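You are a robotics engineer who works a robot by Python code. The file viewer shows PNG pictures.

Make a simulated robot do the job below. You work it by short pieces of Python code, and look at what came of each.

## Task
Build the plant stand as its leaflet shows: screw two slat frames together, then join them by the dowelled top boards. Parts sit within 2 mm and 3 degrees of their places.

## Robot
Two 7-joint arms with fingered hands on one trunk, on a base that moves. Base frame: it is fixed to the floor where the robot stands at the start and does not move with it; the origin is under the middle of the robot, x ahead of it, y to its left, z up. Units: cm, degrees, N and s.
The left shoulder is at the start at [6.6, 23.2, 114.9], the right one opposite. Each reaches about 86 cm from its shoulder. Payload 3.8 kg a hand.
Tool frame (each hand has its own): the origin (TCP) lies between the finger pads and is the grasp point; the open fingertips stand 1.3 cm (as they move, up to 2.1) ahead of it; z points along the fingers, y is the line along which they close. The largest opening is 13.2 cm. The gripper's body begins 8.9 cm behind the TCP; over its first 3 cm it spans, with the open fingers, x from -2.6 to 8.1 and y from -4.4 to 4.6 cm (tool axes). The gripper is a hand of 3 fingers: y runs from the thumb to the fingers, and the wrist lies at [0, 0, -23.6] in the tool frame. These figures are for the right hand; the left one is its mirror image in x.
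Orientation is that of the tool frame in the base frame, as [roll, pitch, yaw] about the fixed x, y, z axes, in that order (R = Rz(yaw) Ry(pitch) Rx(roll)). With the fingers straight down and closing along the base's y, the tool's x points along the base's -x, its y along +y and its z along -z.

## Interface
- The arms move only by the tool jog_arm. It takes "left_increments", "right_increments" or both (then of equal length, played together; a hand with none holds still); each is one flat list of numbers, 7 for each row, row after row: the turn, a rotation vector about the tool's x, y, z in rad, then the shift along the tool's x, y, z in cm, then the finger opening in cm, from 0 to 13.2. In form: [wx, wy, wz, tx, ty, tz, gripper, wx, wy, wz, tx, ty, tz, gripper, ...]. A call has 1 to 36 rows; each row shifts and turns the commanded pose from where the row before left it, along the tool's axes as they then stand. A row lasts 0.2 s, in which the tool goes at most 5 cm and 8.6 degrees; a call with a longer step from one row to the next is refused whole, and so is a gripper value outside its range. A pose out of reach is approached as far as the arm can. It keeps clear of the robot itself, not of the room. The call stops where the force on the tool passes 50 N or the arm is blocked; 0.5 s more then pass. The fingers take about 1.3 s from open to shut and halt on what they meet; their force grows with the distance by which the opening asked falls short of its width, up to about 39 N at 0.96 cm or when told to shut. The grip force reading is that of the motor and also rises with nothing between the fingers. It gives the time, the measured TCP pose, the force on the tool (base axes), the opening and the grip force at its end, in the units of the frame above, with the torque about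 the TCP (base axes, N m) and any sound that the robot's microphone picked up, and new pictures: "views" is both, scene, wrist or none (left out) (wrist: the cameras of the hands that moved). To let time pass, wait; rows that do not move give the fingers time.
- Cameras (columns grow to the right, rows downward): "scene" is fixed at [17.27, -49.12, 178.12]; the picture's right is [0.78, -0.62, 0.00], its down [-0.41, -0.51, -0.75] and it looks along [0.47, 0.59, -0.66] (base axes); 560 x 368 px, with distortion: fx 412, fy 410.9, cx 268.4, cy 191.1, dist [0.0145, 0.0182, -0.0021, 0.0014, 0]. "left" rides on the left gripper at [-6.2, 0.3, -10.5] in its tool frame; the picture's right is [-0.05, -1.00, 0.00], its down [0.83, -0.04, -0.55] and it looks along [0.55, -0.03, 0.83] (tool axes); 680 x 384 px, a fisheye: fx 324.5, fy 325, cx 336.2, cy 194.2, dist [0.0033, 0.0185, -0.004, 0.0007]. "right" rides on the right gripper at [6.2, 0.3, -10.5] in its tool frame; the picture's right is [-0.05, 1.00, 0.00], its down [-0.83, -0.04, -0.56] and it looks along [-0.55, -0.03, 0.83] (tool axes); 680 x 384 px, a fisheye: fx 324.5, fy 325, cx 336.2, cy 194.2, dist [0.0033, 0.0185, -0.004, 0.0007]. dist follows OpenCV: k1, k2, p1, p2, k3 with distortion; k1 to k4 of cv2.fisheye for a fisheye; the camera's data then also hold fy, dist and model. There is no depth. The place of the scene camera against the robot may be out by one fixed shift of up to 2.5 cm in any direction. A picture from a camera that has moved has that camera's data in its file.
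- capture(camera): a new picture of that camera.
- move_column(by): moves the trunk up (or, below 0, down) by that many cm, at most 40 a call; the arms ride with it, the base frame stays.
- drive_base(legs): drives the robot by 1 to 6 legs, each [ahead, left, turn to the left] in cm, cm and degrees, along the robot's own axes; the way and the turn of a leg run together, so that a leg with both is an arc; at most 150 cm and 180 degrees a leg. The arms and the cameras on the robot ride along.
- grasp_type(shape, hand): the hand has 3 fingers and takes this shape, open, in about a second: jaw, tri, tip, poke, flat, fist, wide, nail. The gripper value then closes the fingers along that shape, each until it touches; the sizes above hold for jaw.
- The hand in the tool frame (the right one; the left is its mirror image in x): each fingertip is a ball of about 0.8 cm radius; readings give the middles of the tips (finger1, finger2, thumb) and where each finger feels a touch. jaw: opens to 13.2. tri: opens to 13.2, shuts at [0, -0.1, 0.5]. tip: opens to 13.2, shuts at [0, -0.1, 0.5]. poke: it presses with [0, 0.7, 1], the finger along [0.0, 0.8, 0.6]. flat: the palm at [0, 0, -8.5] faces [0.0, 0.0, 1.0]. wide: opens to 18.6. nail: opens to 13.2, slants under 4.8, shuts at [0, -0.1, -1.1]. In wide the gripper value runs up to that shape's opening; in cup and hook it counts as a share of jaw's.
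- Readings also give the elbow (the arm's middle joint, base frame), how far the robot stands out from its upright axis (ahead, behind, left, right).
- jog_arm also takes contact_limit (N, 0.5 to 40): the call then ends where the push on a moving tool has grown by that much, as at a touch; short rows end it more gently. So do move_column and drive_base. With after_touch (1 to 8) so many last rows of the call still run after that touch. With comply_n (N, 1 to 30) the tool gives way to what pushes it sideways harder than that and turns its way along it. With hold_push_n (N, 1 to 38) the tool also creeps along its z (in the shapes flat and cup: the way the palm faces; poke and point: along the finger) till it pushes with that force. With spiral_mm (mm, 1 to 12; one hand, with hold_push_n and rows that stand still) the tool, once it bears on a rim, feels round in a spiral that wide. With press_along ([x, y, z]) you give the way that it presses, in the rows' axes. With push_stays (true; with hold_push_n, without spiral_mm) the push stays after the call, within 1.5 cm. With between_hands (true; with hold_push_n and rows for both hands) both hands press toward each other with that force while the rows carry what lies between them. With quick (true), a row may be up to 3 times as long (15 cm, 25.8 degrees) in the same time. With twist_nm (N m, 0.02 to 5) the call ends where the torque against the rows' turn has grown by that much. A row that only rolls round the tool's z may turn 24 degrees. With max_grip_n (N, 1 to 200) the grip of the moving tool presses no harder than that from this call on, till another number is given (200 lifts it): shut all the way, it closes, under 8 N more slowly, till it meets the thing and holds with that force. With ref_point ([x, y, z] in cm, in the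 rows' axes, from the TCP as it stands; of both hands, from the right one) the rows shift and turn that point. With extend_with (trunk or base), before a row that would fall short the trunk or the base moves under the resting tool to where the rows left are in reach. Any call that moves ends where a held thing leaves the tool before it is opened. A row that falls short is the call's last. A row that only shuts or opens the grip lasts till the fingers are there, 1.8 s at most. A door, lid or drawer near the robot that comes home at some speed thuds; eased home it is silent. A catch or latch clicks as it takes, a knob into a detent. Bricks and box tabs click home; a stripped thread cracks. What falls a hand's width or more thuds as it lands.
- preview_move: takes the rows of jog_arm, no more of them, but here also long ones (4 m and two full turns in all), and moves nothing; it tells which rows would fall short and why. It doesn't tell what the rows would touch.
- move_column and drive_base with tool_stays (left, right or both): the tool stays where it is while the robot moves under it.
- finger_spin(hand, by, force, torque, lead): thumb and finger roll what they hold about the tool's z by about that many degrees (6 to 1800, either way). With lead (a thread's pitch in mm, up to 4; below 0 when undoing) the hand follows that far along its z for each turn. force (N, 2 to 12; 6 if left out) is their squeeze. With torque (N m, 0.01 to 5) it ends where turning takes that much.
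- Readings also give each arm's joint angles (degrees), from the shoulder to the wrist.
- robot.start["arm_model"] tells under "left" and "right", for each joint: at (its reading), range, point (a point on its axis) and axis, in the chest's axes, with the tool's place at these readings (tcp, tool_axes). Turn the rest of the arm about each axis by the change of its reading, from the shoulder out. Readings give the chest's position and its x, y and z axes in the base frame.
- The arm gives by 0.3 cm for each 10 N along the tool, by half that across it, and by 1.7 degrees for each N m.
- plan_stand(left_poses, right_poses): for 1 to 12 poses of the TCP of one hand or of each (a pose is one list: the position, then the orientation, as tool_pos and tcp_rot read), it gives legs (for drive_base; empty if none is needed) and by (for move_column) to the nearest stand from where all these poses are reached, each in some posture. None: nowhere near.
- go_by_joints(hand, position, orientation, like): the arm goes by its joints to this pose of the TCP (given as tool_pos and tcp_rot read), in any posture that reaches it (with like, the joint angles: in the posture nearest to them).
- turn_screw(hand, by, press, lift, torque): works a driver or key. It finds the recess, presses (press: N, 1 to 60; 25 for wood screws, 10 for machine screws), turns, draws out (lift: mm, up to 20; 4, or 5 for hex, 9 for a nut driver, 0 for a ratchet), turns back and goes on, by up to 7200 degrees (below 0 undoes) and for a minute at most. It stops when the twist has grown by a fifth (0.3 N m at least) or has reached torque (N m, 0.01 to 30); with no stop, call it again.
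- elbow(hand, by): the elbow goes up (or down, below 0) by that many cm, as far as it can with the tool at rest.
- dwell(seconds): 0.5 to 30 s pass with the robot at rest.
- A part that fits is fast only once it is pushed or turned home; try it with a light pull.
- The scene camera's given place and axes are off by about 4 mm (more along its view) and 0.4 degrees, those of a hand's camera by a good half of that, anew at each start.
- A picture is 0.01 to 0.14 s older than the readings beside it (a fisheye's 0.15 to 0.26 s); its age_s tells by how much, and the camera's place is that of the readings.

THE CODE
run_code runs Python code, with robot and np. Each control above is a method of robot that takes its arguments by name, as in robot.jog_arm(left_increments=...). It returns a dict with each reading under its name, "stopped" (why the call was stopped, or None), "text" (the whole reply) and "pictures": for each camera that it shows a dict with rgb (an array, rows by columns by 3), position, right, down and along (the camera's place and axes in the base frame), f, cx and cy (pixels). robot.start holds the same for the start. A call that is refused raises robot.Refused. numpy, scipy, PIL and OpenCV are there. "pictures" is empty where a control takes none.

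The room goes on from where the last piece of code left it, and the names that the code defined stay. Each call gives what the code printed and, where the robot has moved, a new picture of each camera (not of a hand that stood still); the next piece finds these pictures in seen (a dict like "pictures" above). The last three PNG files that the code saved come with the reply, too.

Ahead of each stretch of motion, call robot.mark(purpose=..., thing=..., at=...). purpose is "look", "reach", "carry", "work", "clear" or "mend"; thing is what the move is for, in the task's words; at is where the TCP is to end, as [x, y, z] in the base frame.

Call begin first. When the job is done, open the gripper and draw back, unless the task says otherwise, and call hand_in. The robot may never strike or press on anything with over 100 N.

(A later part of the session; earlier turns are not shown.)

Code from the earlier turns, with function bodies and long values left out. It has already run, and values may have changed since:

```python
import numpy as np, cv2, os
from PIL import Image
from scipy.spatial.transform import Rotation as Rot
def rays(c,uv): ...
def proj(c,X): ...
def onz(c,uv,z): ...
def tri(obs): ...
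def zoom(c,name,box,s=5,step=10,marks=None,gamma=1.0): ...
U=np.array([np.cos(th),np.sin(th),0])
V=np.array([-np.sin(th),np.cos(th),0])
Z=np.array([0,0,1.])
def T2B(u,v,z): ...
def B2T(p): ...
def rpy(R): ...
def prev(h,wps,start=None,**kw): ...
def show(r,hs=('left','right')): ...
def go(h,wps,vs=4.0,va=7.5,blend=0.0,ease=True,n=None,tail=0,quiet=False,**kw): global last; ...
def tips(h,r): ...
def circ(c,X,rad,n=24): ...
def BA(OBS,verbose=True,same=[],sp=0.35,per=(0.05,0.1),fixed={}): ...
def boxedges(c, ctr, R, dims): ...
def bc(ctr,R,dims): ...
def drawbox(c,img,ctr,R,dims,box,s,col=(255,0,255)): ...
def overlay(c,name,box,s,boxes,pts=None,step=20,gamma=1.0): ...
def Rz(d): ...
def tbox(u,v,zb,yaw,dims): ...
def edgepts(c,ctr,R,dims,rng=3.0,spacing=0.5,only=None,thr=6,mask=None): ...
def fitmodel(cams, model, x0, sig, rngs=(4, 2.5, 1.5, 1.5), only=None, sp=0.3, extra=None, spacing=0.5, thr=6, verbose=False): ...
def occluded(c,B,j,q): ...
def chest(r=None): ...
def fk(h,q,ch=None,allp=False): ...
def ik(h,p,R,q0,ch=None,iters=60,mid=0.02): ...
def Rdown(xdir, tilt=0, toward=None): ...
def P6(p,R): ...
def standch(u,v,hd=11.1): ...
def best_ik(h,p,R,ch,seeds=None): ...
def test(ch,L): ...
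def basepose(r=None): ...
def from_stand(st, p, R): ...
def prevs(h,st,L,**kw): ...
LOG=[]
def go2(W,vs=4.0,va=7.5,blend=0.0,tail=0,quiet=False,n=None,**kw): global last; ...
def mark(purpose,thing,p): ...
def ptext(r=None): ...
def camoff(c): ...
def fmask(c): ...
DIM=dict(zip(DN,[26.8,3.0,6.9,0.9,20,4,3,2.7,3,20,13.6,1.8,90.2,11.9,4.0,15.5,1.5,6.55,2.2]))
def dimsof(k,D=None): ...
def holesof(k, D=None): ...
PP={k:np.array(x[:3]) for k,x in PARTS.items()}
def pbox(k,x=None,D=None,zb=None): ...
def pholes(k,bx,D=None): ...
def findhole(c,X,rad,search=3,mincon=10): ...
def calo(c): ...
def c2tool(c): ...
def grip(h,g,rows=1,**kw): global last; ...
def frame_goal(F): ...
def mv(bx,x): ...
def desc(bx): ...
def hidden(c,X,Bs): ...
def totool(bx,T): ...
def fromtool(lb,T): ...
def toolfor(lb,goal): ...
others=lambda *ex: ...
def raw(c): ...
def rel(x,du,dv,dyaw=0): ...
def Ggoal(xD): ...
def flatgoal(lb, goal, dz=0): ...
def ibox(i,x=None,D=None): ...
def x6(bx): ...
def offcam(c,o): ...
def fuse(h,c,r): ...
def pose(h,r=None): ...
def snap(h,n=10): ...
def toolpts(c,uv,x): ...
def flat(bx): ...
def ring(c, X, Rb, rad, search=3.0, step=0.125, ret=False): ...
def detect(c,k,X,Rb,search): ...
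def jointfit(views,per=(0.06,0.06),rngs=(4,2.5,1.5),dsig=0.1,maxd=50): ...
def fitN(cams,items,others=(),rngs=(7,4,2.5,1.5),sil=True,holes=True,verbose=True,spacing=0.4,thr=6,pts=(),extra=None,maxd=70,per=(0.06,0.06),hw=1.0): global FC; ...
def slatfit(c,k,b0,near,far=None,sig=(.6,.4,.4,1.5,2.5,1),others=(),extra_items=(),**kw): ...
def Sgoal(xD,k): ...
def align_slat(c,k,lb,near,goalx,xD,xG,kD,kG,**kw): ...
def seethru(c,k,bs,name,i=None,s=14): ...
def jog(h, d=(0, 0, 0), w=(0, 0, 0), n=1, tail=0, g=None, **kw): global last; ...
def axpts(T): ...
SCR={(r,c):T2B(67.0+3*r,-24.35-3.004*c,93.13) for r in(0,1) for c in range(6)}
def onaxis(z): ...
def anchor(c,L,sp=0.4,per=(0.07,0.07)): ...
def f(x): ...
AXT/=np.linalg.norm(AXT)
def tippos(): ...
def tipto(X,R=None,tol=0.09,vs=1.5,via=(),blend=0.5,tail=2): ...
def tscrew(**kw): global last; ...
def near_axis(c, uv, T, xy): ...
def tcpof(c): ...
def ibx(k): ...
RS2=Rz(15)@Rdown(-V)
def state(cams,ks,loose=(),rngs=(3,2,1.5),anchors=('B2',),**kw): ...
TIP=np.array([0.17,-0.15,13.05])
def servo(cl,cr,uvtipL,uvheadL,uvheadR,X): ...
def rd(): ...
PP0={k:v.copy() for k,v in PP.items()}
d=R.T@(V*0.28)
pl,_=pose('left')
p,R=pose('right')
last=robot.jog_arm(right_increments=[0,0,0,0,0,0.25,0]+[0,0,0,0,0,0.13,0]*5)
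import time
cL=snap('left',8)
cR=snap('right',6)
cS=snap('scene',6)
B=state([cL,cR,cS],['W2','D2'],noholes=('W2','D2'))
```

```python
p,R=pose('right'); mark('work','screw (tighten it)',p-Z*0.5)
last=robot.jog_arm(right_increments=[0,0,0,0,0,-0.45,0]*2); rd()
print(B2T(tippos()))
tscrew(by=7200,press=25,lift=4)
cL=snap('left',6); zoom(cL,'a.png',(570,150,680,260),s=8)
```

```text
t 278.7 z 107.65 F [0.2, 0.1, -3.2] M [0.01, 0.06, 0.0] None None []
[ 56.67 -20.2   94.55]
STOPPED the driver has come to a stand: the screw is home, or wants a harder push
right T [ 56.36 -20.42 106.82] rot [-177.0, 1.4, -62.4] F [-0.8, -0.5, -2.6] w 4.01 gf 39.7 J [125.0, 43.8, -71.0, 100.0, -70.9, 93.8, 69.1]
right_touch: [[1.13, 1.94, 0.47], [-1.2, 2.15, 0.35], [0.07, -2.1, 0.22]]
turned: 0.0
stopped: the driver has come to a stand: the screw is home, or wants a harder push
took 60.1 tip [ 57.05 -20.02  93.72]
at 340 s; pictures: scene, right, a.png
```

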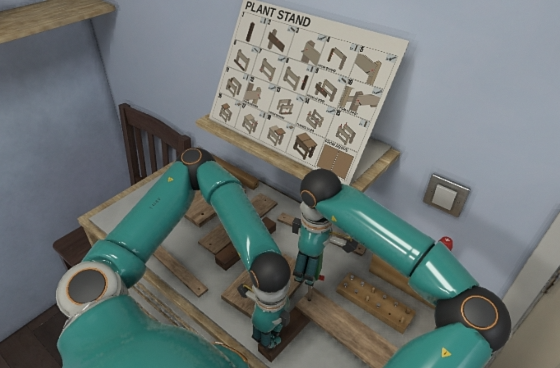

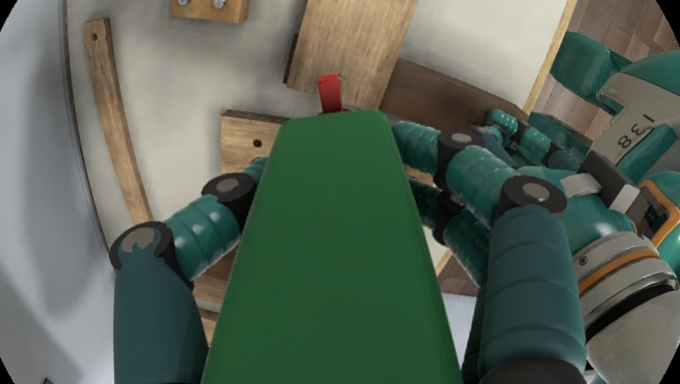

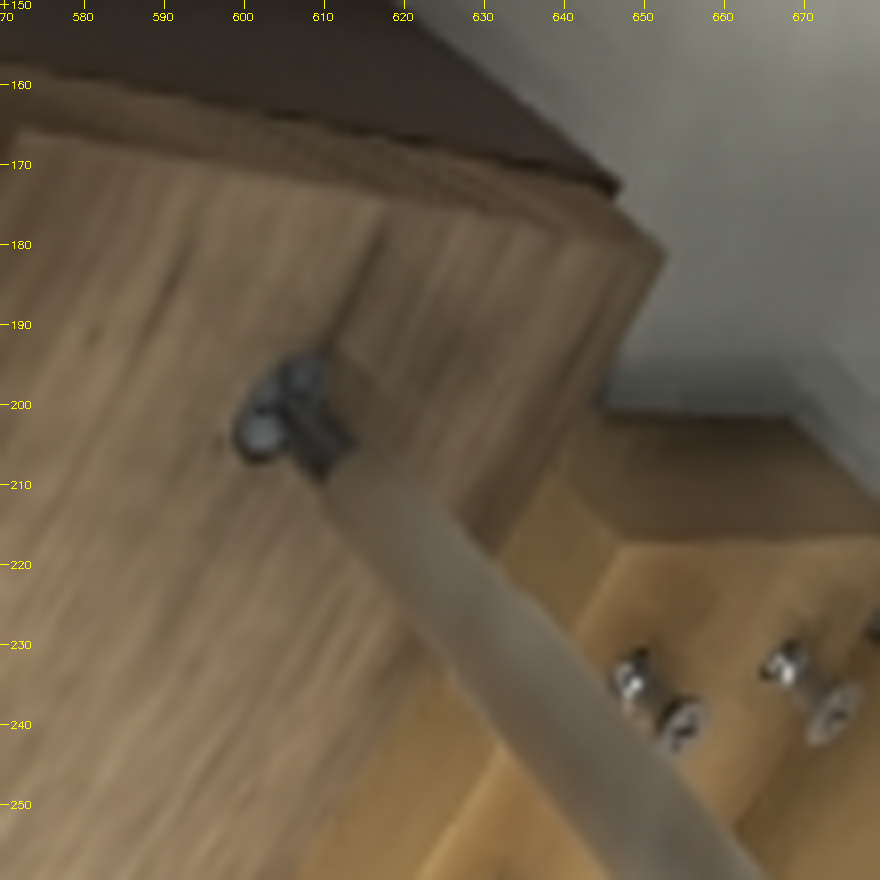

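```python
cL=snap('left',8);cR=snap('right',6);cS=snap('scene',6)
B=state([cL,cR,cS],['W2','D2'],noholes=('W2','D2'))
print(B2T(pholes('W2',B[0])),B2T(pholes('D2',B[1])))
overlay(FC[0],'a.png',(500,120,680,300),6,B)
Image.fromarray(cv2.resize(cL['rgb'],None,fx=2,fy=2,interpolation=cv2.INTER_CUBIC)).save('L.png')
show(last); print(last['text'])
```

```text
fit n 373 med 0.15 inl 0.98 holes [[-0.2, -1.9], [-0.3, -0.1]] cam [-0.05  0.04 -0.02 -0.02  0.01 -0.03  0.03  0.03  0.02 -0.02  0.01  0.01 -0.02 -0.   -0.    0.   -0.01  0.  ]
  W2* ctr [ 56.44 -32.27  93.62] rpy [  0.    -0.   -92.81] moved [-0.17 -0.04 -0.01 -0.   -0.   -1.32]
  D2* ctr [ 51.   -20.63  91.68] rpy [-0.    0.   -2.25] moved [ 0.15 -0.07 -0.01 -0.    0.   -0.68]
  B2 ctr [55.81 -8.54 91.08] rpy [-0.    0.    4.06] moved [ 0.05 -0.02  0.   -0.    0.   -0.01]
[[ 55.86 -44.05  94.06]
 [ 57.02 -20.49  94.06]] [[ 57.   -20.41  93.17]
 [ 45.56 -19.96  93.17]]
STOPPED the driver has come to a stand: the screw is home, or wants a harder push
left T [ 43.68 -19.99  93.8 ] rot [-179.3, -0.2, -79.0] F [-1.1, 0.9, 21.2] w 0.02 gf 39.0 J [117.7, 42.3, -79.1, 129.5, -81.2, 81.0, 112.0]
right T [ 56.36 -20.42 106.82] rot [-177.0, 1.4, -62.4] F [-0.8, -0.5, -2.6] w 4.01 gf 39.7 J [125.0, 43.8, -71.0, 100.0, -70.9, 93.8, 69.1]
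time_s: 338.8
left_tool_pos: [46.71, -11.21, 93.8]
left_tcp_rot: [-179.3, -0.2, -79.0]
left_force: [-1.1, 0.9, 21.2]
left_still pressing with: 20
left_wrist_torque: [0.02, -0.17, -0.01]
left_grip_width: 0.02
left_grasp_force: 39.0
left_shape: jaw
left_fingertips: [[-1.13, -0.52, -0.04], [1.17, -0.54, 0.0], [0.04, 0.69, -0.23]]
left_joint angles: [117.7, 42.3, -79.1, 129.5, -81.2, 81.0, 112.0]
left_elbow: [49.2, 18.3, 121.66]
right_tool_pos: [59.24, -9.19, 106.82]
right_tcp_rot: [-177.0, 1.4, -62.4]
right_force: [-0.8, -0.5, -2.6]
right_wrist_torque: [0.06, -0.01, 0.0]
right_grip_width: 4.01
right_grasp_force: 39.7
right_shape: jaw
right_fingertips: [[1.25, 2.47, 0.49], [-1.17, 2.67, 0.38], [0.01, -2.72, 0.18]]
right_touch: [[1.13, 1.94, 0.47], [-1.2, 2.15, 0.35], [0.07, -2.1, 0.22]]
right_joint angles: [125.0, 43.8, -71.0, 100.0, -70.9, 93.8, 69.1]
right_elbow: [59.3, -39.96, 126.0]
trunk travel left (down, up): [-42.6, 5.5]
robot x, y, heading: [17.97, -17.82, 11.1]
stands out: [48.9, 28.0, 36.2, 34.9]
chest position: [19.97, -17.59, 112.95]
chest axes: [[0.9242, 0.1797, -0.337], [-0.1909, 0.9816, 0.0], [0.3308, 0.0644, 0.9415]]
turned: 0.0
stopped: the driver has come to a stand: the screw is home, or wants a harder push
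at 345 s; pictures: a.png, L.png
```

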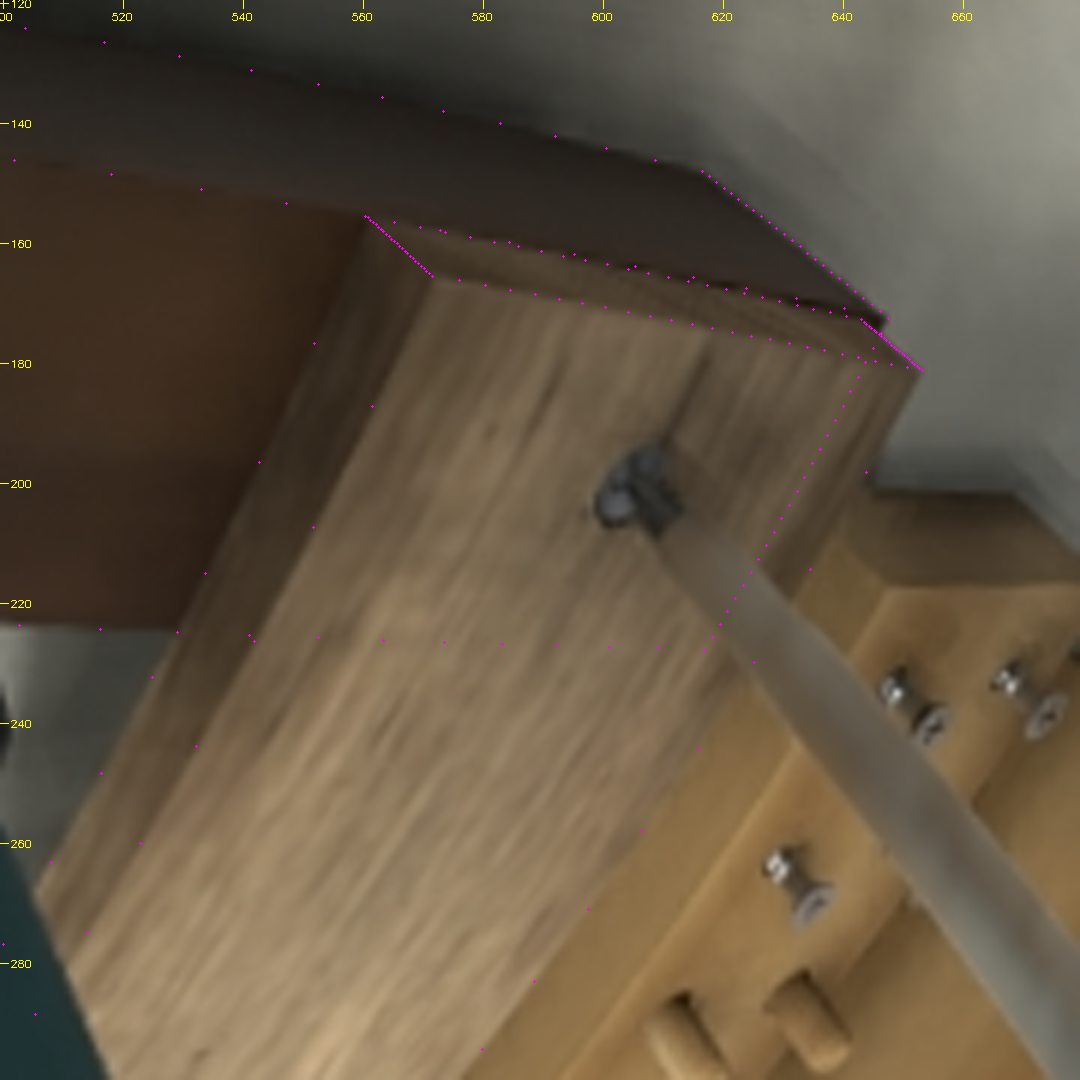

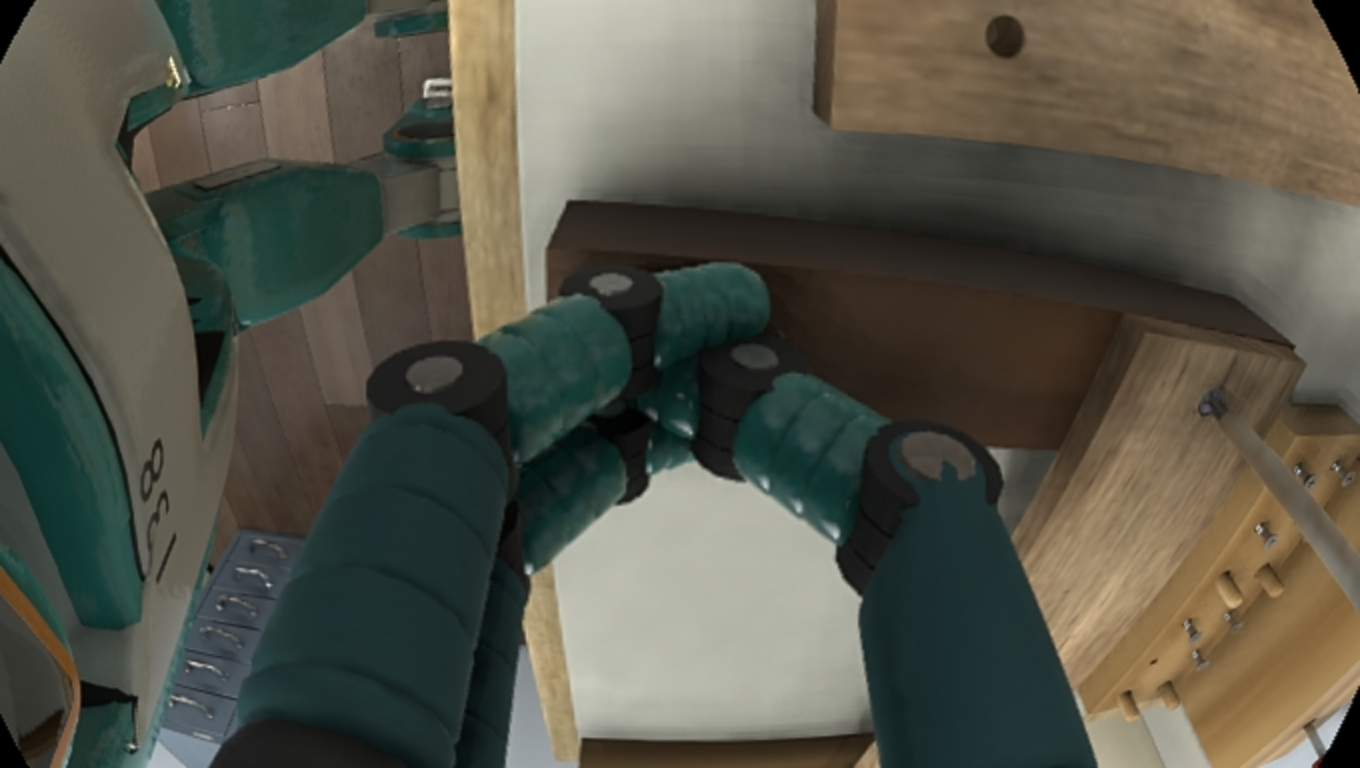

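```python
print(DIM); print({k:B2T(v) for k,v in SCR.items()}); print(AXT)
for h in ('left','right'): print([j['range'] for j in robot.start['arm_model'][h]['joints']] if 'joints' in robot.start['arm_model'][h] else robot.start['arm_model'][h].keys())
```

```text
{'Ls': 26.734759767892438, 'wN': 3.094257258198409, 'wW': 7.013457057786385, 'ts': 0.8842760309994298, 'Ll': 19.964220008574532, 'wD': 3.9679886818873973, 'tD': 2.971107548578727, 'wG': 2.6802767817309845, 'tG': 2.9309229563427763, 'LB': 19.942455129093783, 'wB': 13.595339373929114, 'tB': 1.7380975642842769, 'ZT': 90.20852054560075, 'hs': 11.797601439217349, 'h1': 3.994965702537935, 'h2': 15.438027210679001, 'ho': 1.531484130169324, 'bh': 6.492772420647438, 'bo': 2.1502827843625063}
{(0, 0): array([ 67.  , -24.35,  93.13]), (0, 1): array([ 67.  , -27.35,  93.13]), (0, 2): array([ 67.  , -30.36,  93.13]), (0, 3): array([ 67.  , -33.36,  93.13]), (0, 4): array([ 67.  , -36.37,  93.13]), (0, 5): array([ 67.  , -39.37,  93.13]), (1, 0): array([ 70.  , -24.35,  93.13]), (1, 1): array([ 70.  , -27.35,  93.13]), (1, 2): array([ 70.  , -30.36,  93.13]), (1, 3): array([ 70.  , -33.36,  93.13]), (1, 4): array([ 70.  , -36.37,  93.13]), (1, 5): array([ 70.  , -39.37,  93.13])}
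[0.02 0.01 1.  ]
dict_keys(['at', 'range', 'point', 'axis', 'slides', 'tcp', 'tool_axes'])
dict_keys(['at', 'range', 'point', 'axis', 'slides', 'tcp', 'tool_axes'])
at 345 s; pictures: none, as the robot has not moved
```

```python
for h in ('left','right'): print(robot.start['arm_model'][h]['range'])
L=[('Gx+U','left',(45,-44,92.8),Rdown(U)),('Gx-U','left',(44,-44,92.8),Rdown(-U)),('Gx-V','left',(44,-44,94),Rdown(-V)),
('pick','right',(67,-33.4,106.7),Rdown(-V)),('drive','right',(56,-44,109),Rdown(-V)),('drive3','right',(45.5,-20,109),Rdown(-V)),('drive4','right',(44.5,-43.6,109),Rdown(-V))]
for st in [(14.2,-21),(14.2,-30),(14.2,-38)]:
    print(st); test(standch(*st),L)
```

```text
[[-66.0, 170.0], [-23.0, 147.0], [-147.0, 147.0], [2.0, 144.0], [-164.0, 164.0], [-115.0, 115.0], [-172.0, 172.0]]
[[-66.0, 170.0], [-23.0, 147.0], [-147.0, 147.0], [2.0, 144.0], [-164.0, 164.0], [-115.0, 115.0], [-172.0, 172.0]]
(14.2, -21)
Gx+U       l [ 163.   -6. -119.   76.  -18.   53.  163.] 0.0 0.0 elbow [ 37. -20. 132.]
Gx-U       l [134.   1. -87.  78. -69.  75.  11.] 0.0 0.0 elbow [ 47. -15. 123.]
Gx-V       l [135.   2. -86.  78. -69.  76. 101.] 0.0 0.0 elbow [ 47. -15. 124.]
pick       r [133.  56. -93.  85. -63.  90.  54.] 0.0 0.0 elbow [ 47. -56. 129.]
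drive      r [134.  83. -88. 112. -61.  95.  58.] 0.0 0.0 elbow [ 38. -68. 129.]
drive3     r [139.  46. -77. 114. -56.  87.  98.] 0.0 0.0 elbow [ 47. -50. 133.]
drive4     r [132.  93. -74. 134. -53.  96.  73.] 0.0 0.0 elbow [ 34. -71. 128.]
(14.2, -30)
Gx+U       l [ 167.    6. -124.   99.  -18.   41.  160.] 0.0 0.0 elbow [ 37. -24. 137.]
Gx-U       l [131.  17. -88. 101. -73.  72.  18.] 0.0 0.0 elbow [ 50. -16. 125.]
Gx-V       l [132.  17. -87. 101. -72.  73. 108.] 0.0 0.0 elbow [ 50. -16. 125.]
pick       r [134.  43. -93.  76. -61.  89.  59.] 0.0 0.0 elbow [ 49. -58. 129.]
drive      r [136.  69. -87. 110. -60.  91.  69.] 0.0 0.0 elbow [ 43. -71. 130.]
drive3     r [142.  30. -77.  99. -57.  87.  99.] 0.0 0.0 elbow [ 48. -50. 133.]
drive4     r [136.  74. -75. 131. -53.  90.  87.] 0.0 0.0 elbow [ 41. -73. 131.]
(14.2, -38)
Gx+U       l [ 118.   29.  -79.  116.  -82.   83. -159.] 0.0 0.0 elbow [ 53. -15. 120.]
Gx-U       l [129.  30. -89. 117. -76.  71.  21.] 0.0 0.0 elbow [ 51. -16. 125.]
Gx-V       l [130.  31. -87. 117. -74.  72. 110.] 0.0 0.0 elbow [ 51. -16. 126.]
pick       r [136.  29. -93.  63. -60.  90.  60.] 0.0 0.0 elbow [ 50. -58. 129.]
drive      r [137.  56. -86. 104. -59.  89.  76.] 0.0 0.0 elbow [ 46. -72. 131.]
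drive3     r [144.  16. -77.  81. -58.  89.  96.] 0.0 0.0 elbow [ 46. -50. 132.]
drive4     r [138.  58. -75. 124. -54.  87.  96.] 0.0 0.0 elbow [ 45. -73. 132.]
at 345 s; pictures: none, as the robot has not moved
```

```python
X=tippos()+Z*1.6
mark('clear','driver out of the screw',X-RS2@TIP)
p,R=pose('right')
go('right',[(p+Z*0.8,R,None),(X-RS2@TIP,RS2,None)],vs=1.0,tail=2)
cL=snap('left',8);cR=snap('right',8);cS=snap('scene',8)
T=pose('right')
zoom(cL,'a.png',(580,170,680,270),s=9,marks=proj(cL,tippos()))
zoom(cR,'b.png',(300,50,380,130),s=10,marks=proj(cR,tippos()))
zoom(cS,'c.png',(285,270,335,320),s=14,marks=proj(cS,tippos()))
```

```text
right T [ 56.84 -20.01 108.34] rot [-179.8, 0.2, -63.7] F [0.1, 0.2, -3.2] w 4.0 gf 38.8 J [127.0, 40.9, -71.3, 93.4, -68.3, 97.7, 67.7]
  err [-0.1  -0.03 -0.03] 0.27 t 348.1
at 354 s; pictures: scene, right, a.png, b.png, c.png
```

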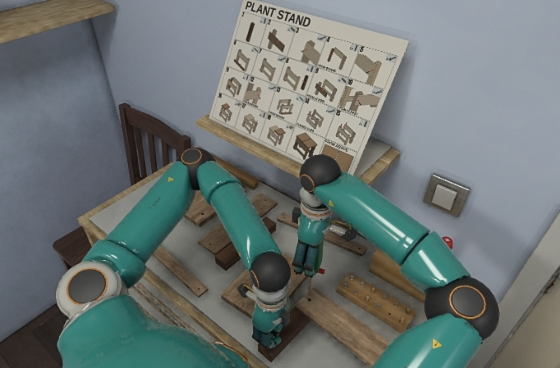

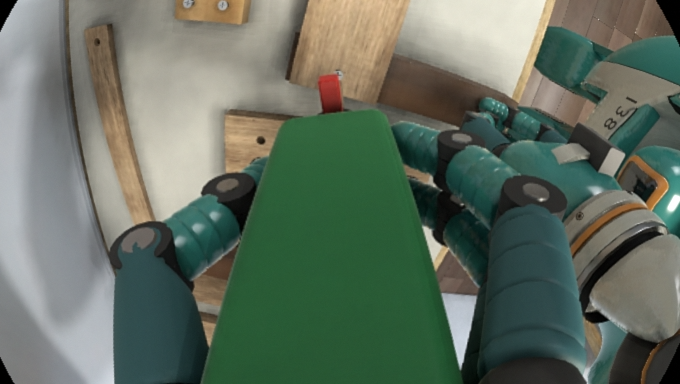

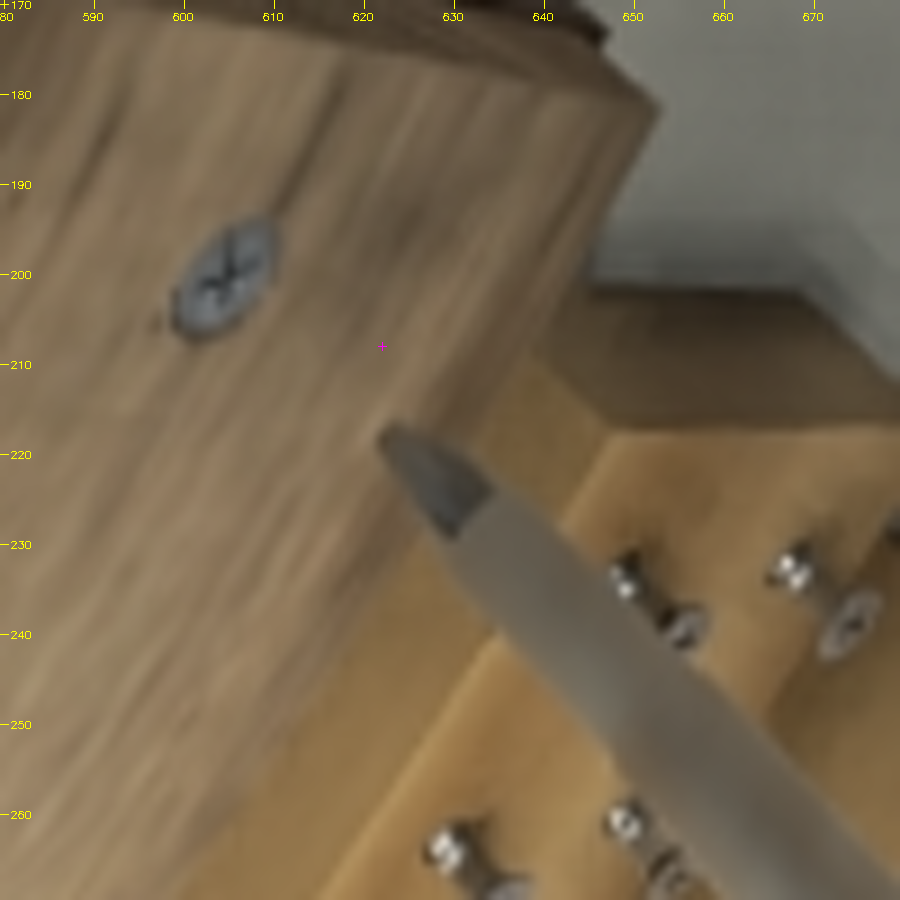

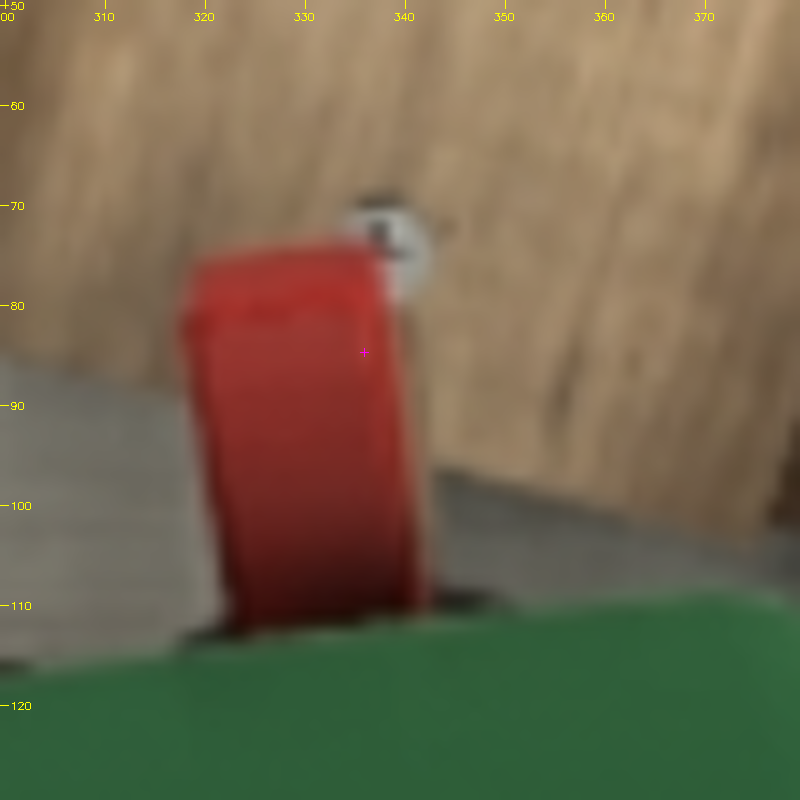

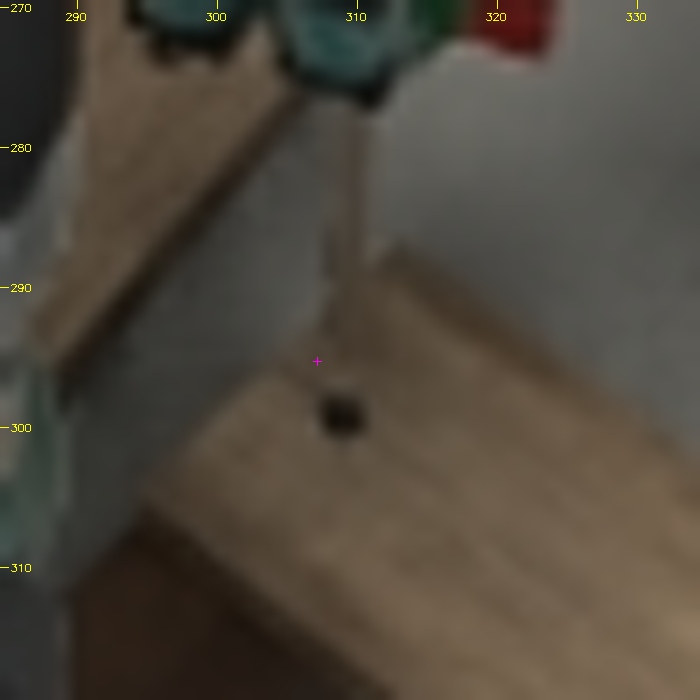

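```python
B=state([cL,cR,cS],['W2','D2'],noholes=('W2','D2'))
fL,fR,fS=FC
X1,e=tri([(fL,(604.7,200.3)),(fR,(337.7,74.6))]); print(B2T(X1),e, B2T(onz(fL,(604.7,200.3),94.05)),B2T(onz(fR,(337.7,74.6),94.05)),B2T(onz(fS,(309,299),94.05)))
Tn=tcpof(fR); print(B2T(Tn[0]),B2T(pose('right')[0]))
# tip from the left ray, at the known length
d=rays(fL,(622.2,217.2))[0]
for L_ in (12.9,13.05,13.2):
    s=(L_-(fL['position']-Tn[0])@Tn[1][:,2])/(d@Tn[1][:,2]); print(L_,(fL['position']+d*s-Tn[0])@Tn[1])
# tip when it sat in the recess
cprev=[c for c in LOG if c['kind']=='right'][-2]; Tp=c2tool(cprev); print('in recess',(X1-Z*0.3-Tp[0])@Tp[1], rpy(Tp[1]))
# scene shaft line
for uv in [(309.3,280),(309.0,287),(308.7,292)]:
    dd=rays(fS,uv)[0]; print(uv,near_axis(fS,uv,Tn,None))
```

```text
fit n 410 med 0.15 inl 0.98 holes [[-0.2, -1.8], [-0.3, -0.2]] cam [-0.07  0.05 -0.03 -0.01 -0.   -0.03 -0.04  0.02  0.02 -0.01 -0.04  0.03 -0.01  0.   -0.   -0.   -0.01  0.  ]
  W2* ctr [ 56.44 -32.29  93.62] rpy [  0.    -0.   -92.88] moved [-0.   -0.01 -0.01 -0.   -0.   -0.08]
  D2* ctr [ 50.99 -20.64  91.68] rpy [ 0.    0.   -2.27] moved [-0.   -0.01 -0.01  0.    0.   -0.02]
  B2 ctr [55.79 -8.54 91.08] rpy [-0.    0.    4.07] moved [ 0.03 -0.02  0.   -0.    0.    0.  ]
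[ 57.02 -20.47  94.04] [0.0, 0.0] [[ 57.01 -20.47  94.05]] [[ 57.02 -20.48  94.05]] [[ 57.13 -20.48  94.05]]
[ 56.81 -19.89 108.31] [ 56.77 -19.93 108.31]
12.9 [ 0.73 -0.18 12.9 ]
13.05 [ 0.9  -0.38 13.05]
13.2 [ 1.08 -0.58 13.2 ]
in recess [ 0.59  0.01 12.98] [-177.04    1.41  -62.43]
(309.3, 280) [ 0.25 -0.26  7.25]
(309.0, 287) [ 0.35 -0.25  9.85]
(308.7, 292) [ 0.41 -0.24 11.77]
at 356 s; pictures: none, as the robot has not moved
```

```python
zoom(cL,'a.png',(610,200,680,290),s=11,gamma=0.8)
from scipy.ndimage import map_coordinates
def shaftline(c,T,tip,axt,zs,half=0.3,w=0.55):
    # centre of the shaft across the picture, by the chroma/brightness edges on both sides
    img=c['rgb'].astype(float); out=[]
    a=np.array(axt)/axt[2]
    for z in zs:
        X=T[0]+T[1]@(tip+a*(z-tip[2])); ax=T[1]@a; n=np.cross(ax,X-c['position']); n/=np.linalg.norm(n)
        s=np.linspace(-w,w,45); prof=np.zeros((45,3))
        for dz in (-.1,0,.1):
            uv=proj(c,X+ax*dz+s[:,None]*n)
            prof+=np.stack([map_coordinates(img[...,k],[uv[:,1],uv[:,0]],order=1,mode='nearest') for k in range(3)],1)/3
        ch=(prof[:,0]-prof[:,2])/(prof.sum(1)+1); g=np.gradient(ch)
        i=np.argmin(g[:22]); j=22+np.argmax(g[22:])
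        out.append((z,(s[i]+s[j])/2,s[j]-s[i],*(n@T[1])))
    return np.array(out)
print(shaftline(fL,Tn,np.array([0.6,-0.05,12.85]),[0.05,0.015,1],np.arange(11.9,8.5,-0.35)))
```

```text
[[11.9   0.04  0.57  0.78  0.63 -0.05]
 [11.55  0.04  0.62  0.78  0.63 -0.05]
 [11.2   0.01  0.68  0.78  0.63 -0.05]
 [10.85  0.04  0.68  0.78  0.63 -0.05]
 [10.5  -0.08  0.8   0.78  0.63 -0.05]
 [10.15  0.14  0.83  0.78  0.63 -0.05]
 [ 9.8   0.08  0.7   0.78  0.63 -0.05]
 [ 9.45  0.09  0.72  0.78  0.63 -0.05]
 [ 9.1   0.1   0.7   0.78  0.63 -0.05]
 [ 8.75  0.01  0.88  0.78  0.63 -0.05]]
at 356 s; pictures: a.png
```

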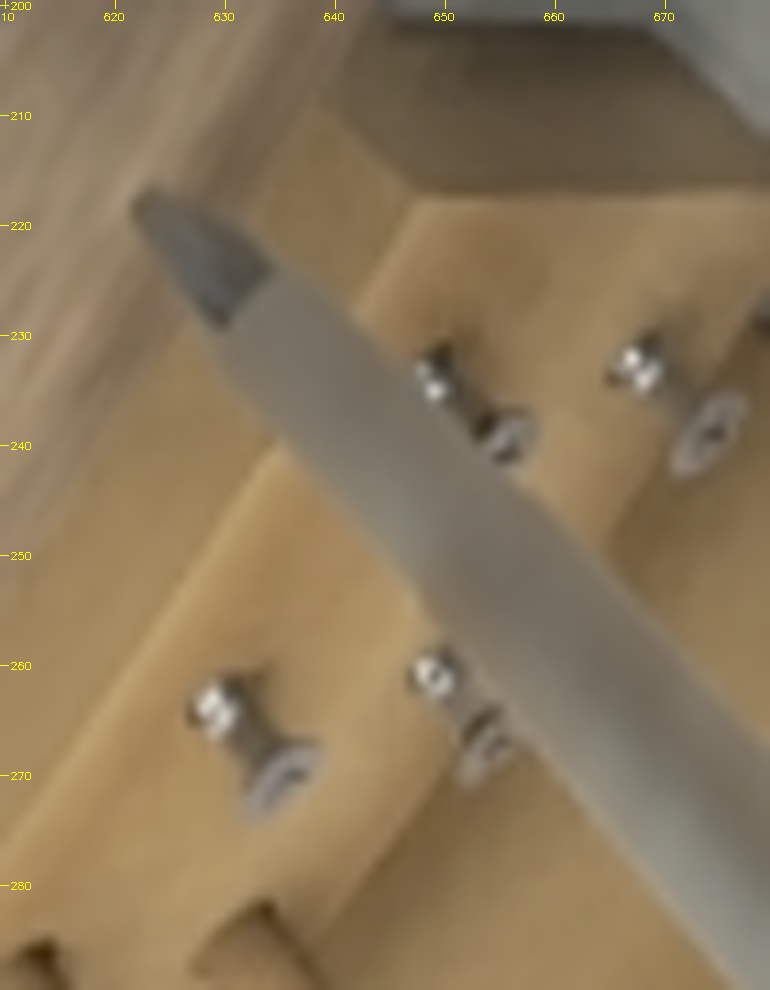

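```python
TIP=np.array([0.6,-0.05,12.85]); AXT=np.array([0.035,0.005,1.]); AXT/=np.linalg.norm(AXT)
def RD(yaw=0,tilt=0,toward=None):
    # tool pose with the driver's own axis upright; yaw from x=-V
    a=np.cross([0,0,1.],AXT); Ra=Rot.from_rotvec(a/np.linalg.norm(a)*np.arcsin(np.linalg.norm(a))).as_matrix()
    return Rdown(Rz(yaw)@(-V),tilt,toward)@Ra.T
print(RD()@AXT)
RS=RD(0)
X=SCR[(0,3)]+Z*0.6
mark('reach','screw 2 in the block',X-RS@TIP)
via=[(tippos()+Z*1.0+T2B(2,-2.5,0),RD(12)),(X+Z*1.6,RS)]
print(prev('right',[(a-Q@TIP,Q,None) for a,Q in via]+[(X-RS@TIP,RS,None)],vs=3))
tipto(X,RS,vs=3.0,via=via,blend=0.7)
cL=snap('left',8);cR=snap('right',8)
zoom(cL,'a.png',(580,250,680,350),s=9,marks=proj(cL,[tippos()]+list(SCR.values())))
zoom(cR,'b.png',(270,0,400,130),s=7,marks=proj(cR,[tippos()]+list(SCR.values())))
```

```text
[-0.  0. -1.]
every row is in reach
right fingertips at the last pose, as now bent (base frame): [[69.8, -21.3, 106.1], [69.2, -19.0, 106.3], [74.7, -19.1, 106.5]]
tip err [ 0.   -0.    0.08]
at 362 s; pictures: scene, right, a.png, b.png
```

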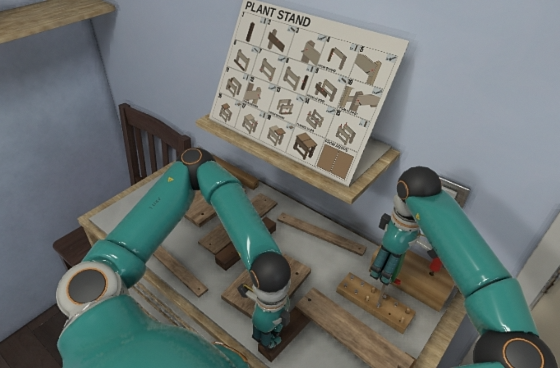

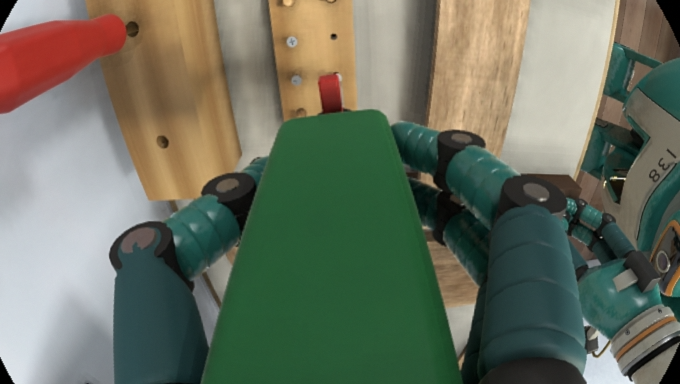

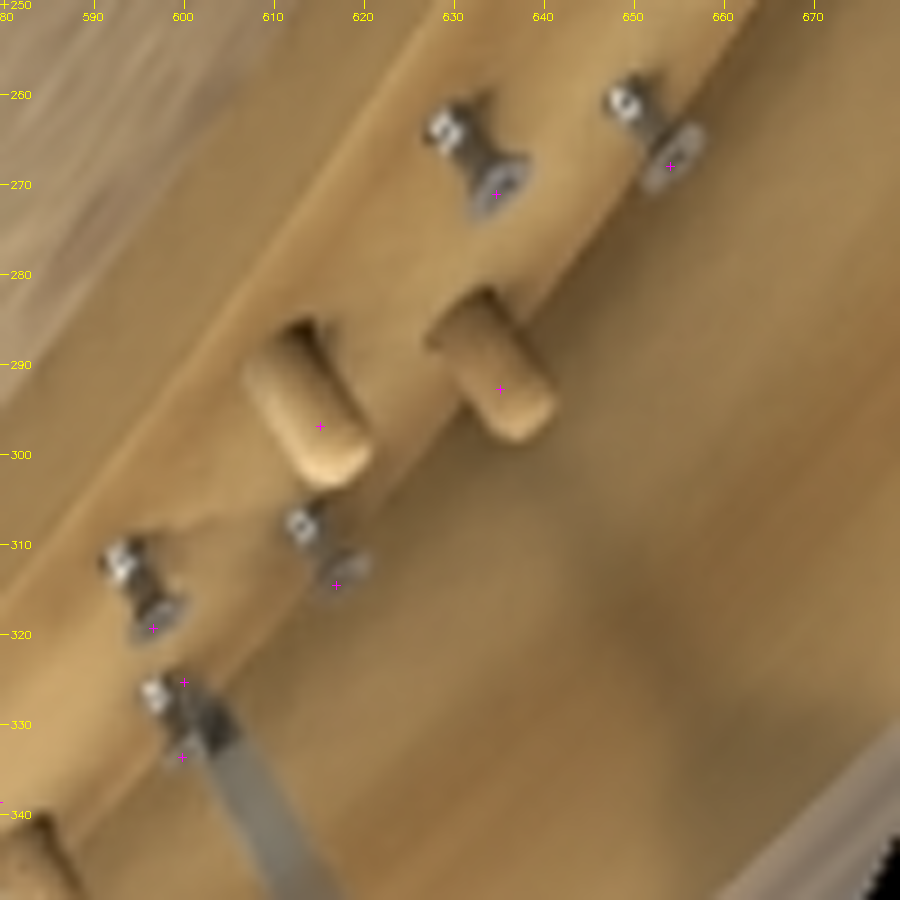

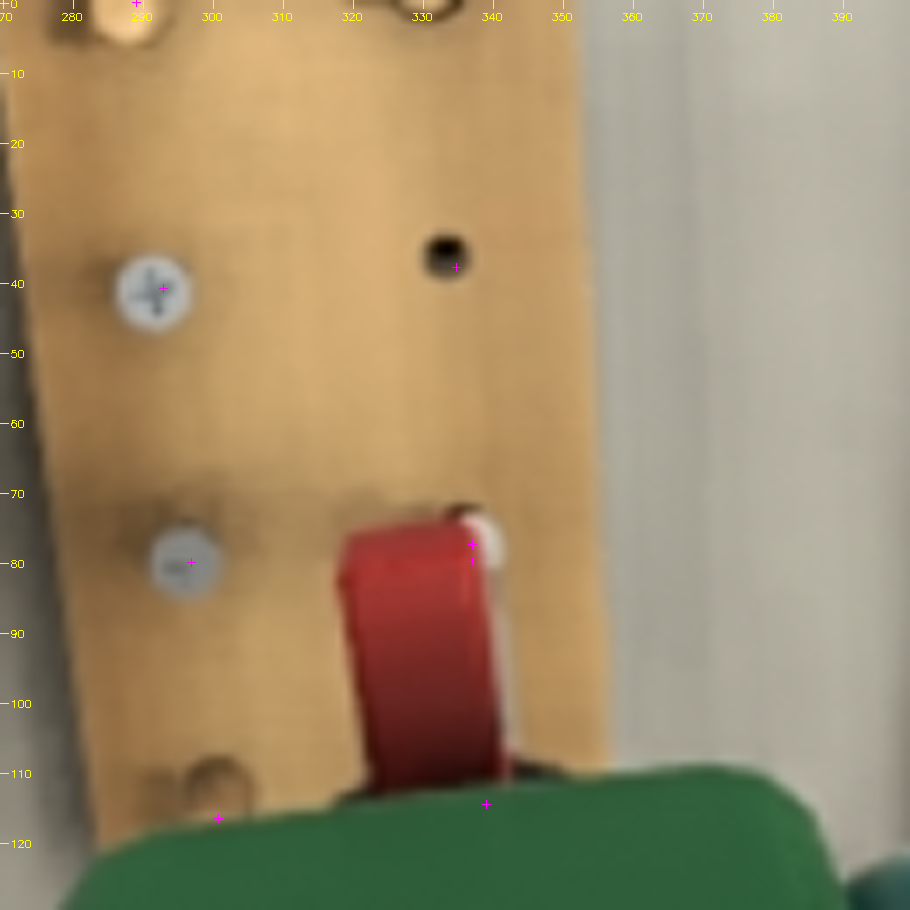

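```python
p,R=pose('right'); mark('work','screw 2 (take it on the bit)',p-Z*0.9)
def axial(d,n=1,**kw):
    global last
    a=AXT*d/n
    last=robot.jog_arm(right_increments=[0,0,0,float(a[0]),float(a[1]),float(a[2]),0]*n,**kw); rd()
axial(1.45,n=6)
print(B2T(tippos()))
cL=snap('left',4); zoom(cL,'a.png',(580,295,630,345),s=14)
```

```text
t 365.8 z 105.67 F [-0.5, -0.4, 6.6] M [-0.05, 0.0, -0.01] None None []
[ 67.01 -33.44  92.73]
at 366 s; pictures: scene, right, a.png
```

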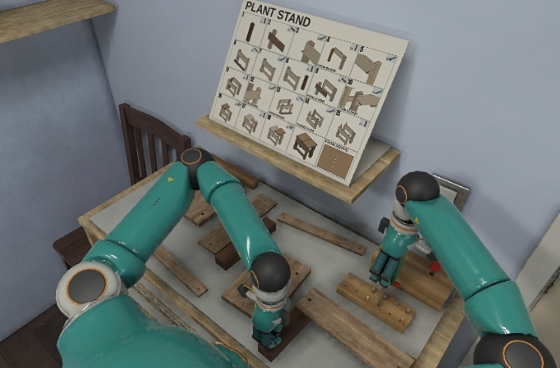

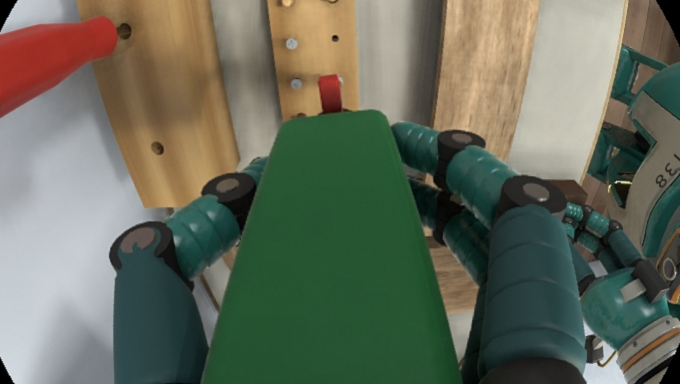

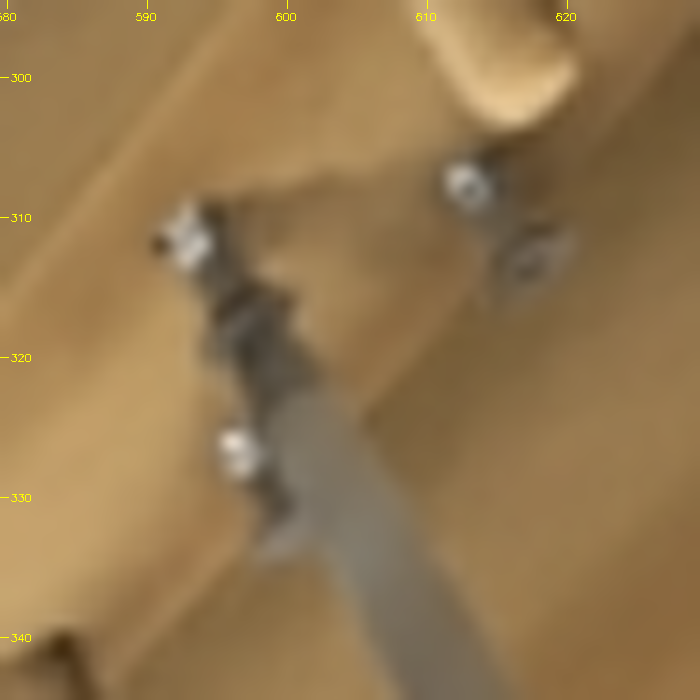

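```python
p,R=pose('right'); mark('carry','screw 2 (up out of the block)',p+Z*5)
rows=[]
for d in (0.3,0.4,0.5,0.7,0.9,1.0,0.8,0.4,0,0): rows+=[0,0,0]+[float(a) for a in -AXT*d]+[0]
last=robot.jog_arm(right_increments=rows); rd(); print(B2T(tippos()))
cL=snap('left',6); zoom(cL,'a.png',(580,295,660,384),s=10,marks=proj(cL,[tippos(),tippos()-Z*2.25]))
cR=snap('right',6); zoom(cR,'b.png',(300,40,380,120),s=10,marks=proj(cR,[tippos(),tippos()-Z*2.25]))
cS=snap('scene',6); u0=proj(cS,tippos())[0].astype(int); zoom(cS,'c.png',(u0[0]-25,u0[1]-25,u0[0]+25,u0[1]+25),s=14,marks=proj(cS,[tippos(),tippos()-Z*2.25]))
```

```text
t 370.5 z 110.28 F [-0.2, 0.0, -2.6] M [0.01, -0.05, 0.0] None None []
[ 66.97 -33.25  97.4 ]
at 375 s; pictures: scene, right, a.png, b.png, c.png
```

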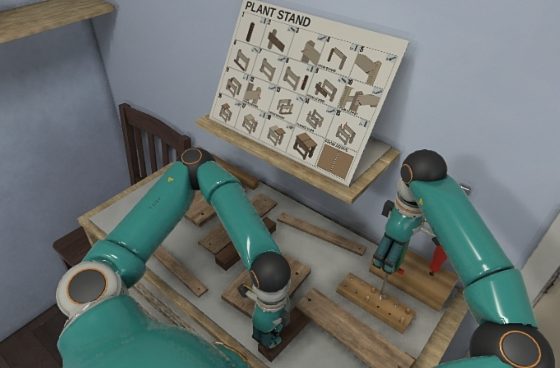

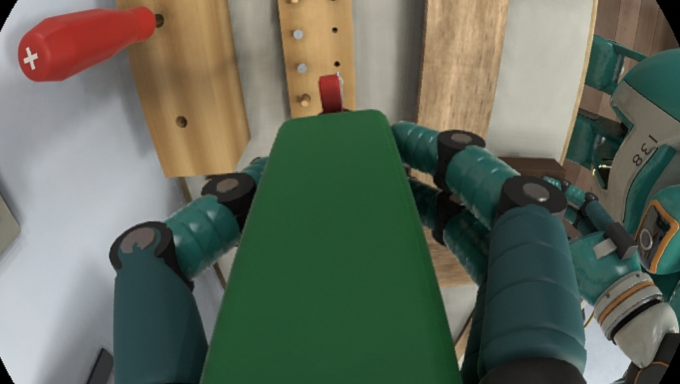

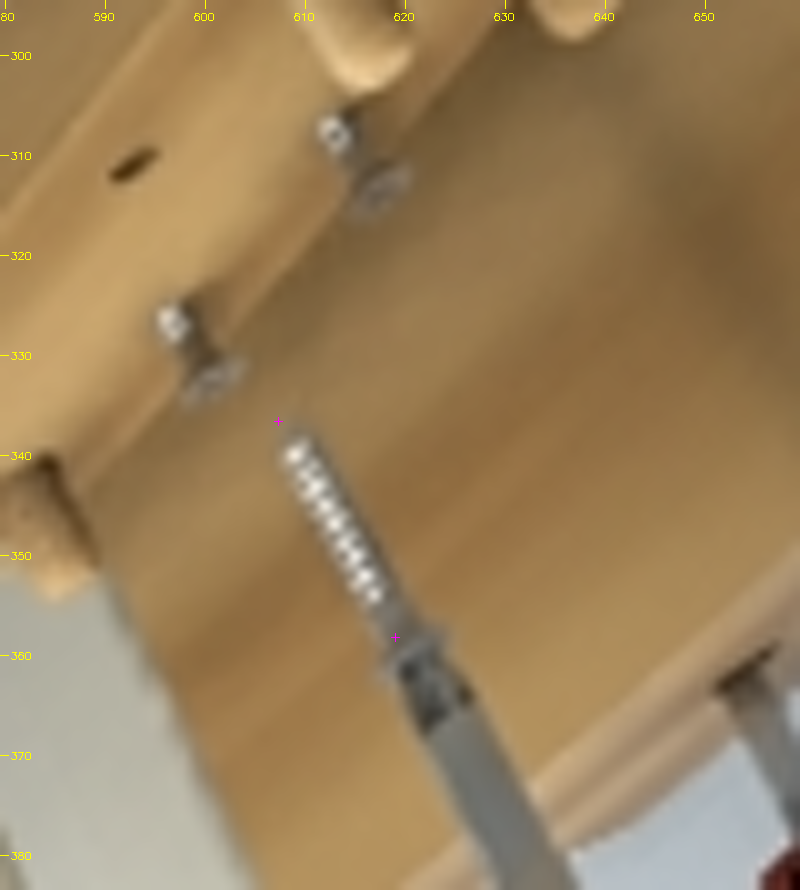

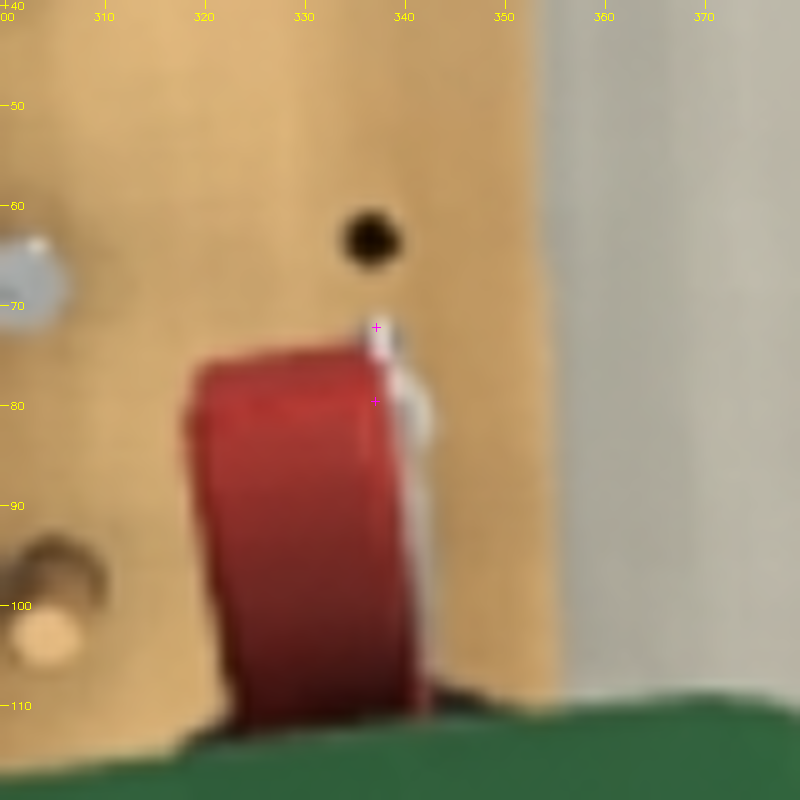

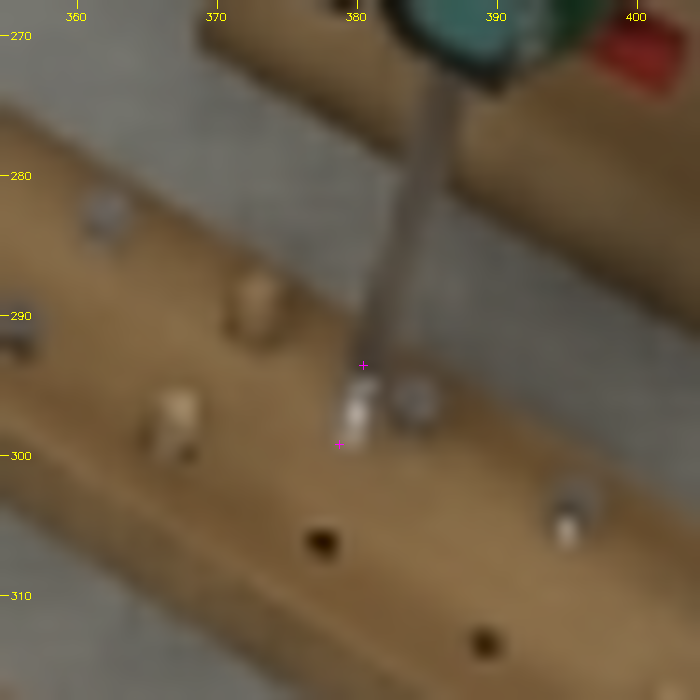

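```python
STIP=TIP+AXT*2.25
p,R=pose('left'); RL=Rdown(Rz(-35)@(-V)); X=T2B(46,-43.6,97.5)
wps=[(p+Z*2.5,R,0),(T2B(46,-30,98),Rdown(Rz(-15)@(-V)),2),(X,RL,5)]
print(prev('left',wps,vs=4,blend=1))
```

```text
every row is in reach
left fingertips at the last pose, as now bent (base frame): [[54.6, -32.9, 96.6], [53.7, -35.1, 96.6], [53.0, -33.5, 96.8]]
at 377 s; pictures: scene
```

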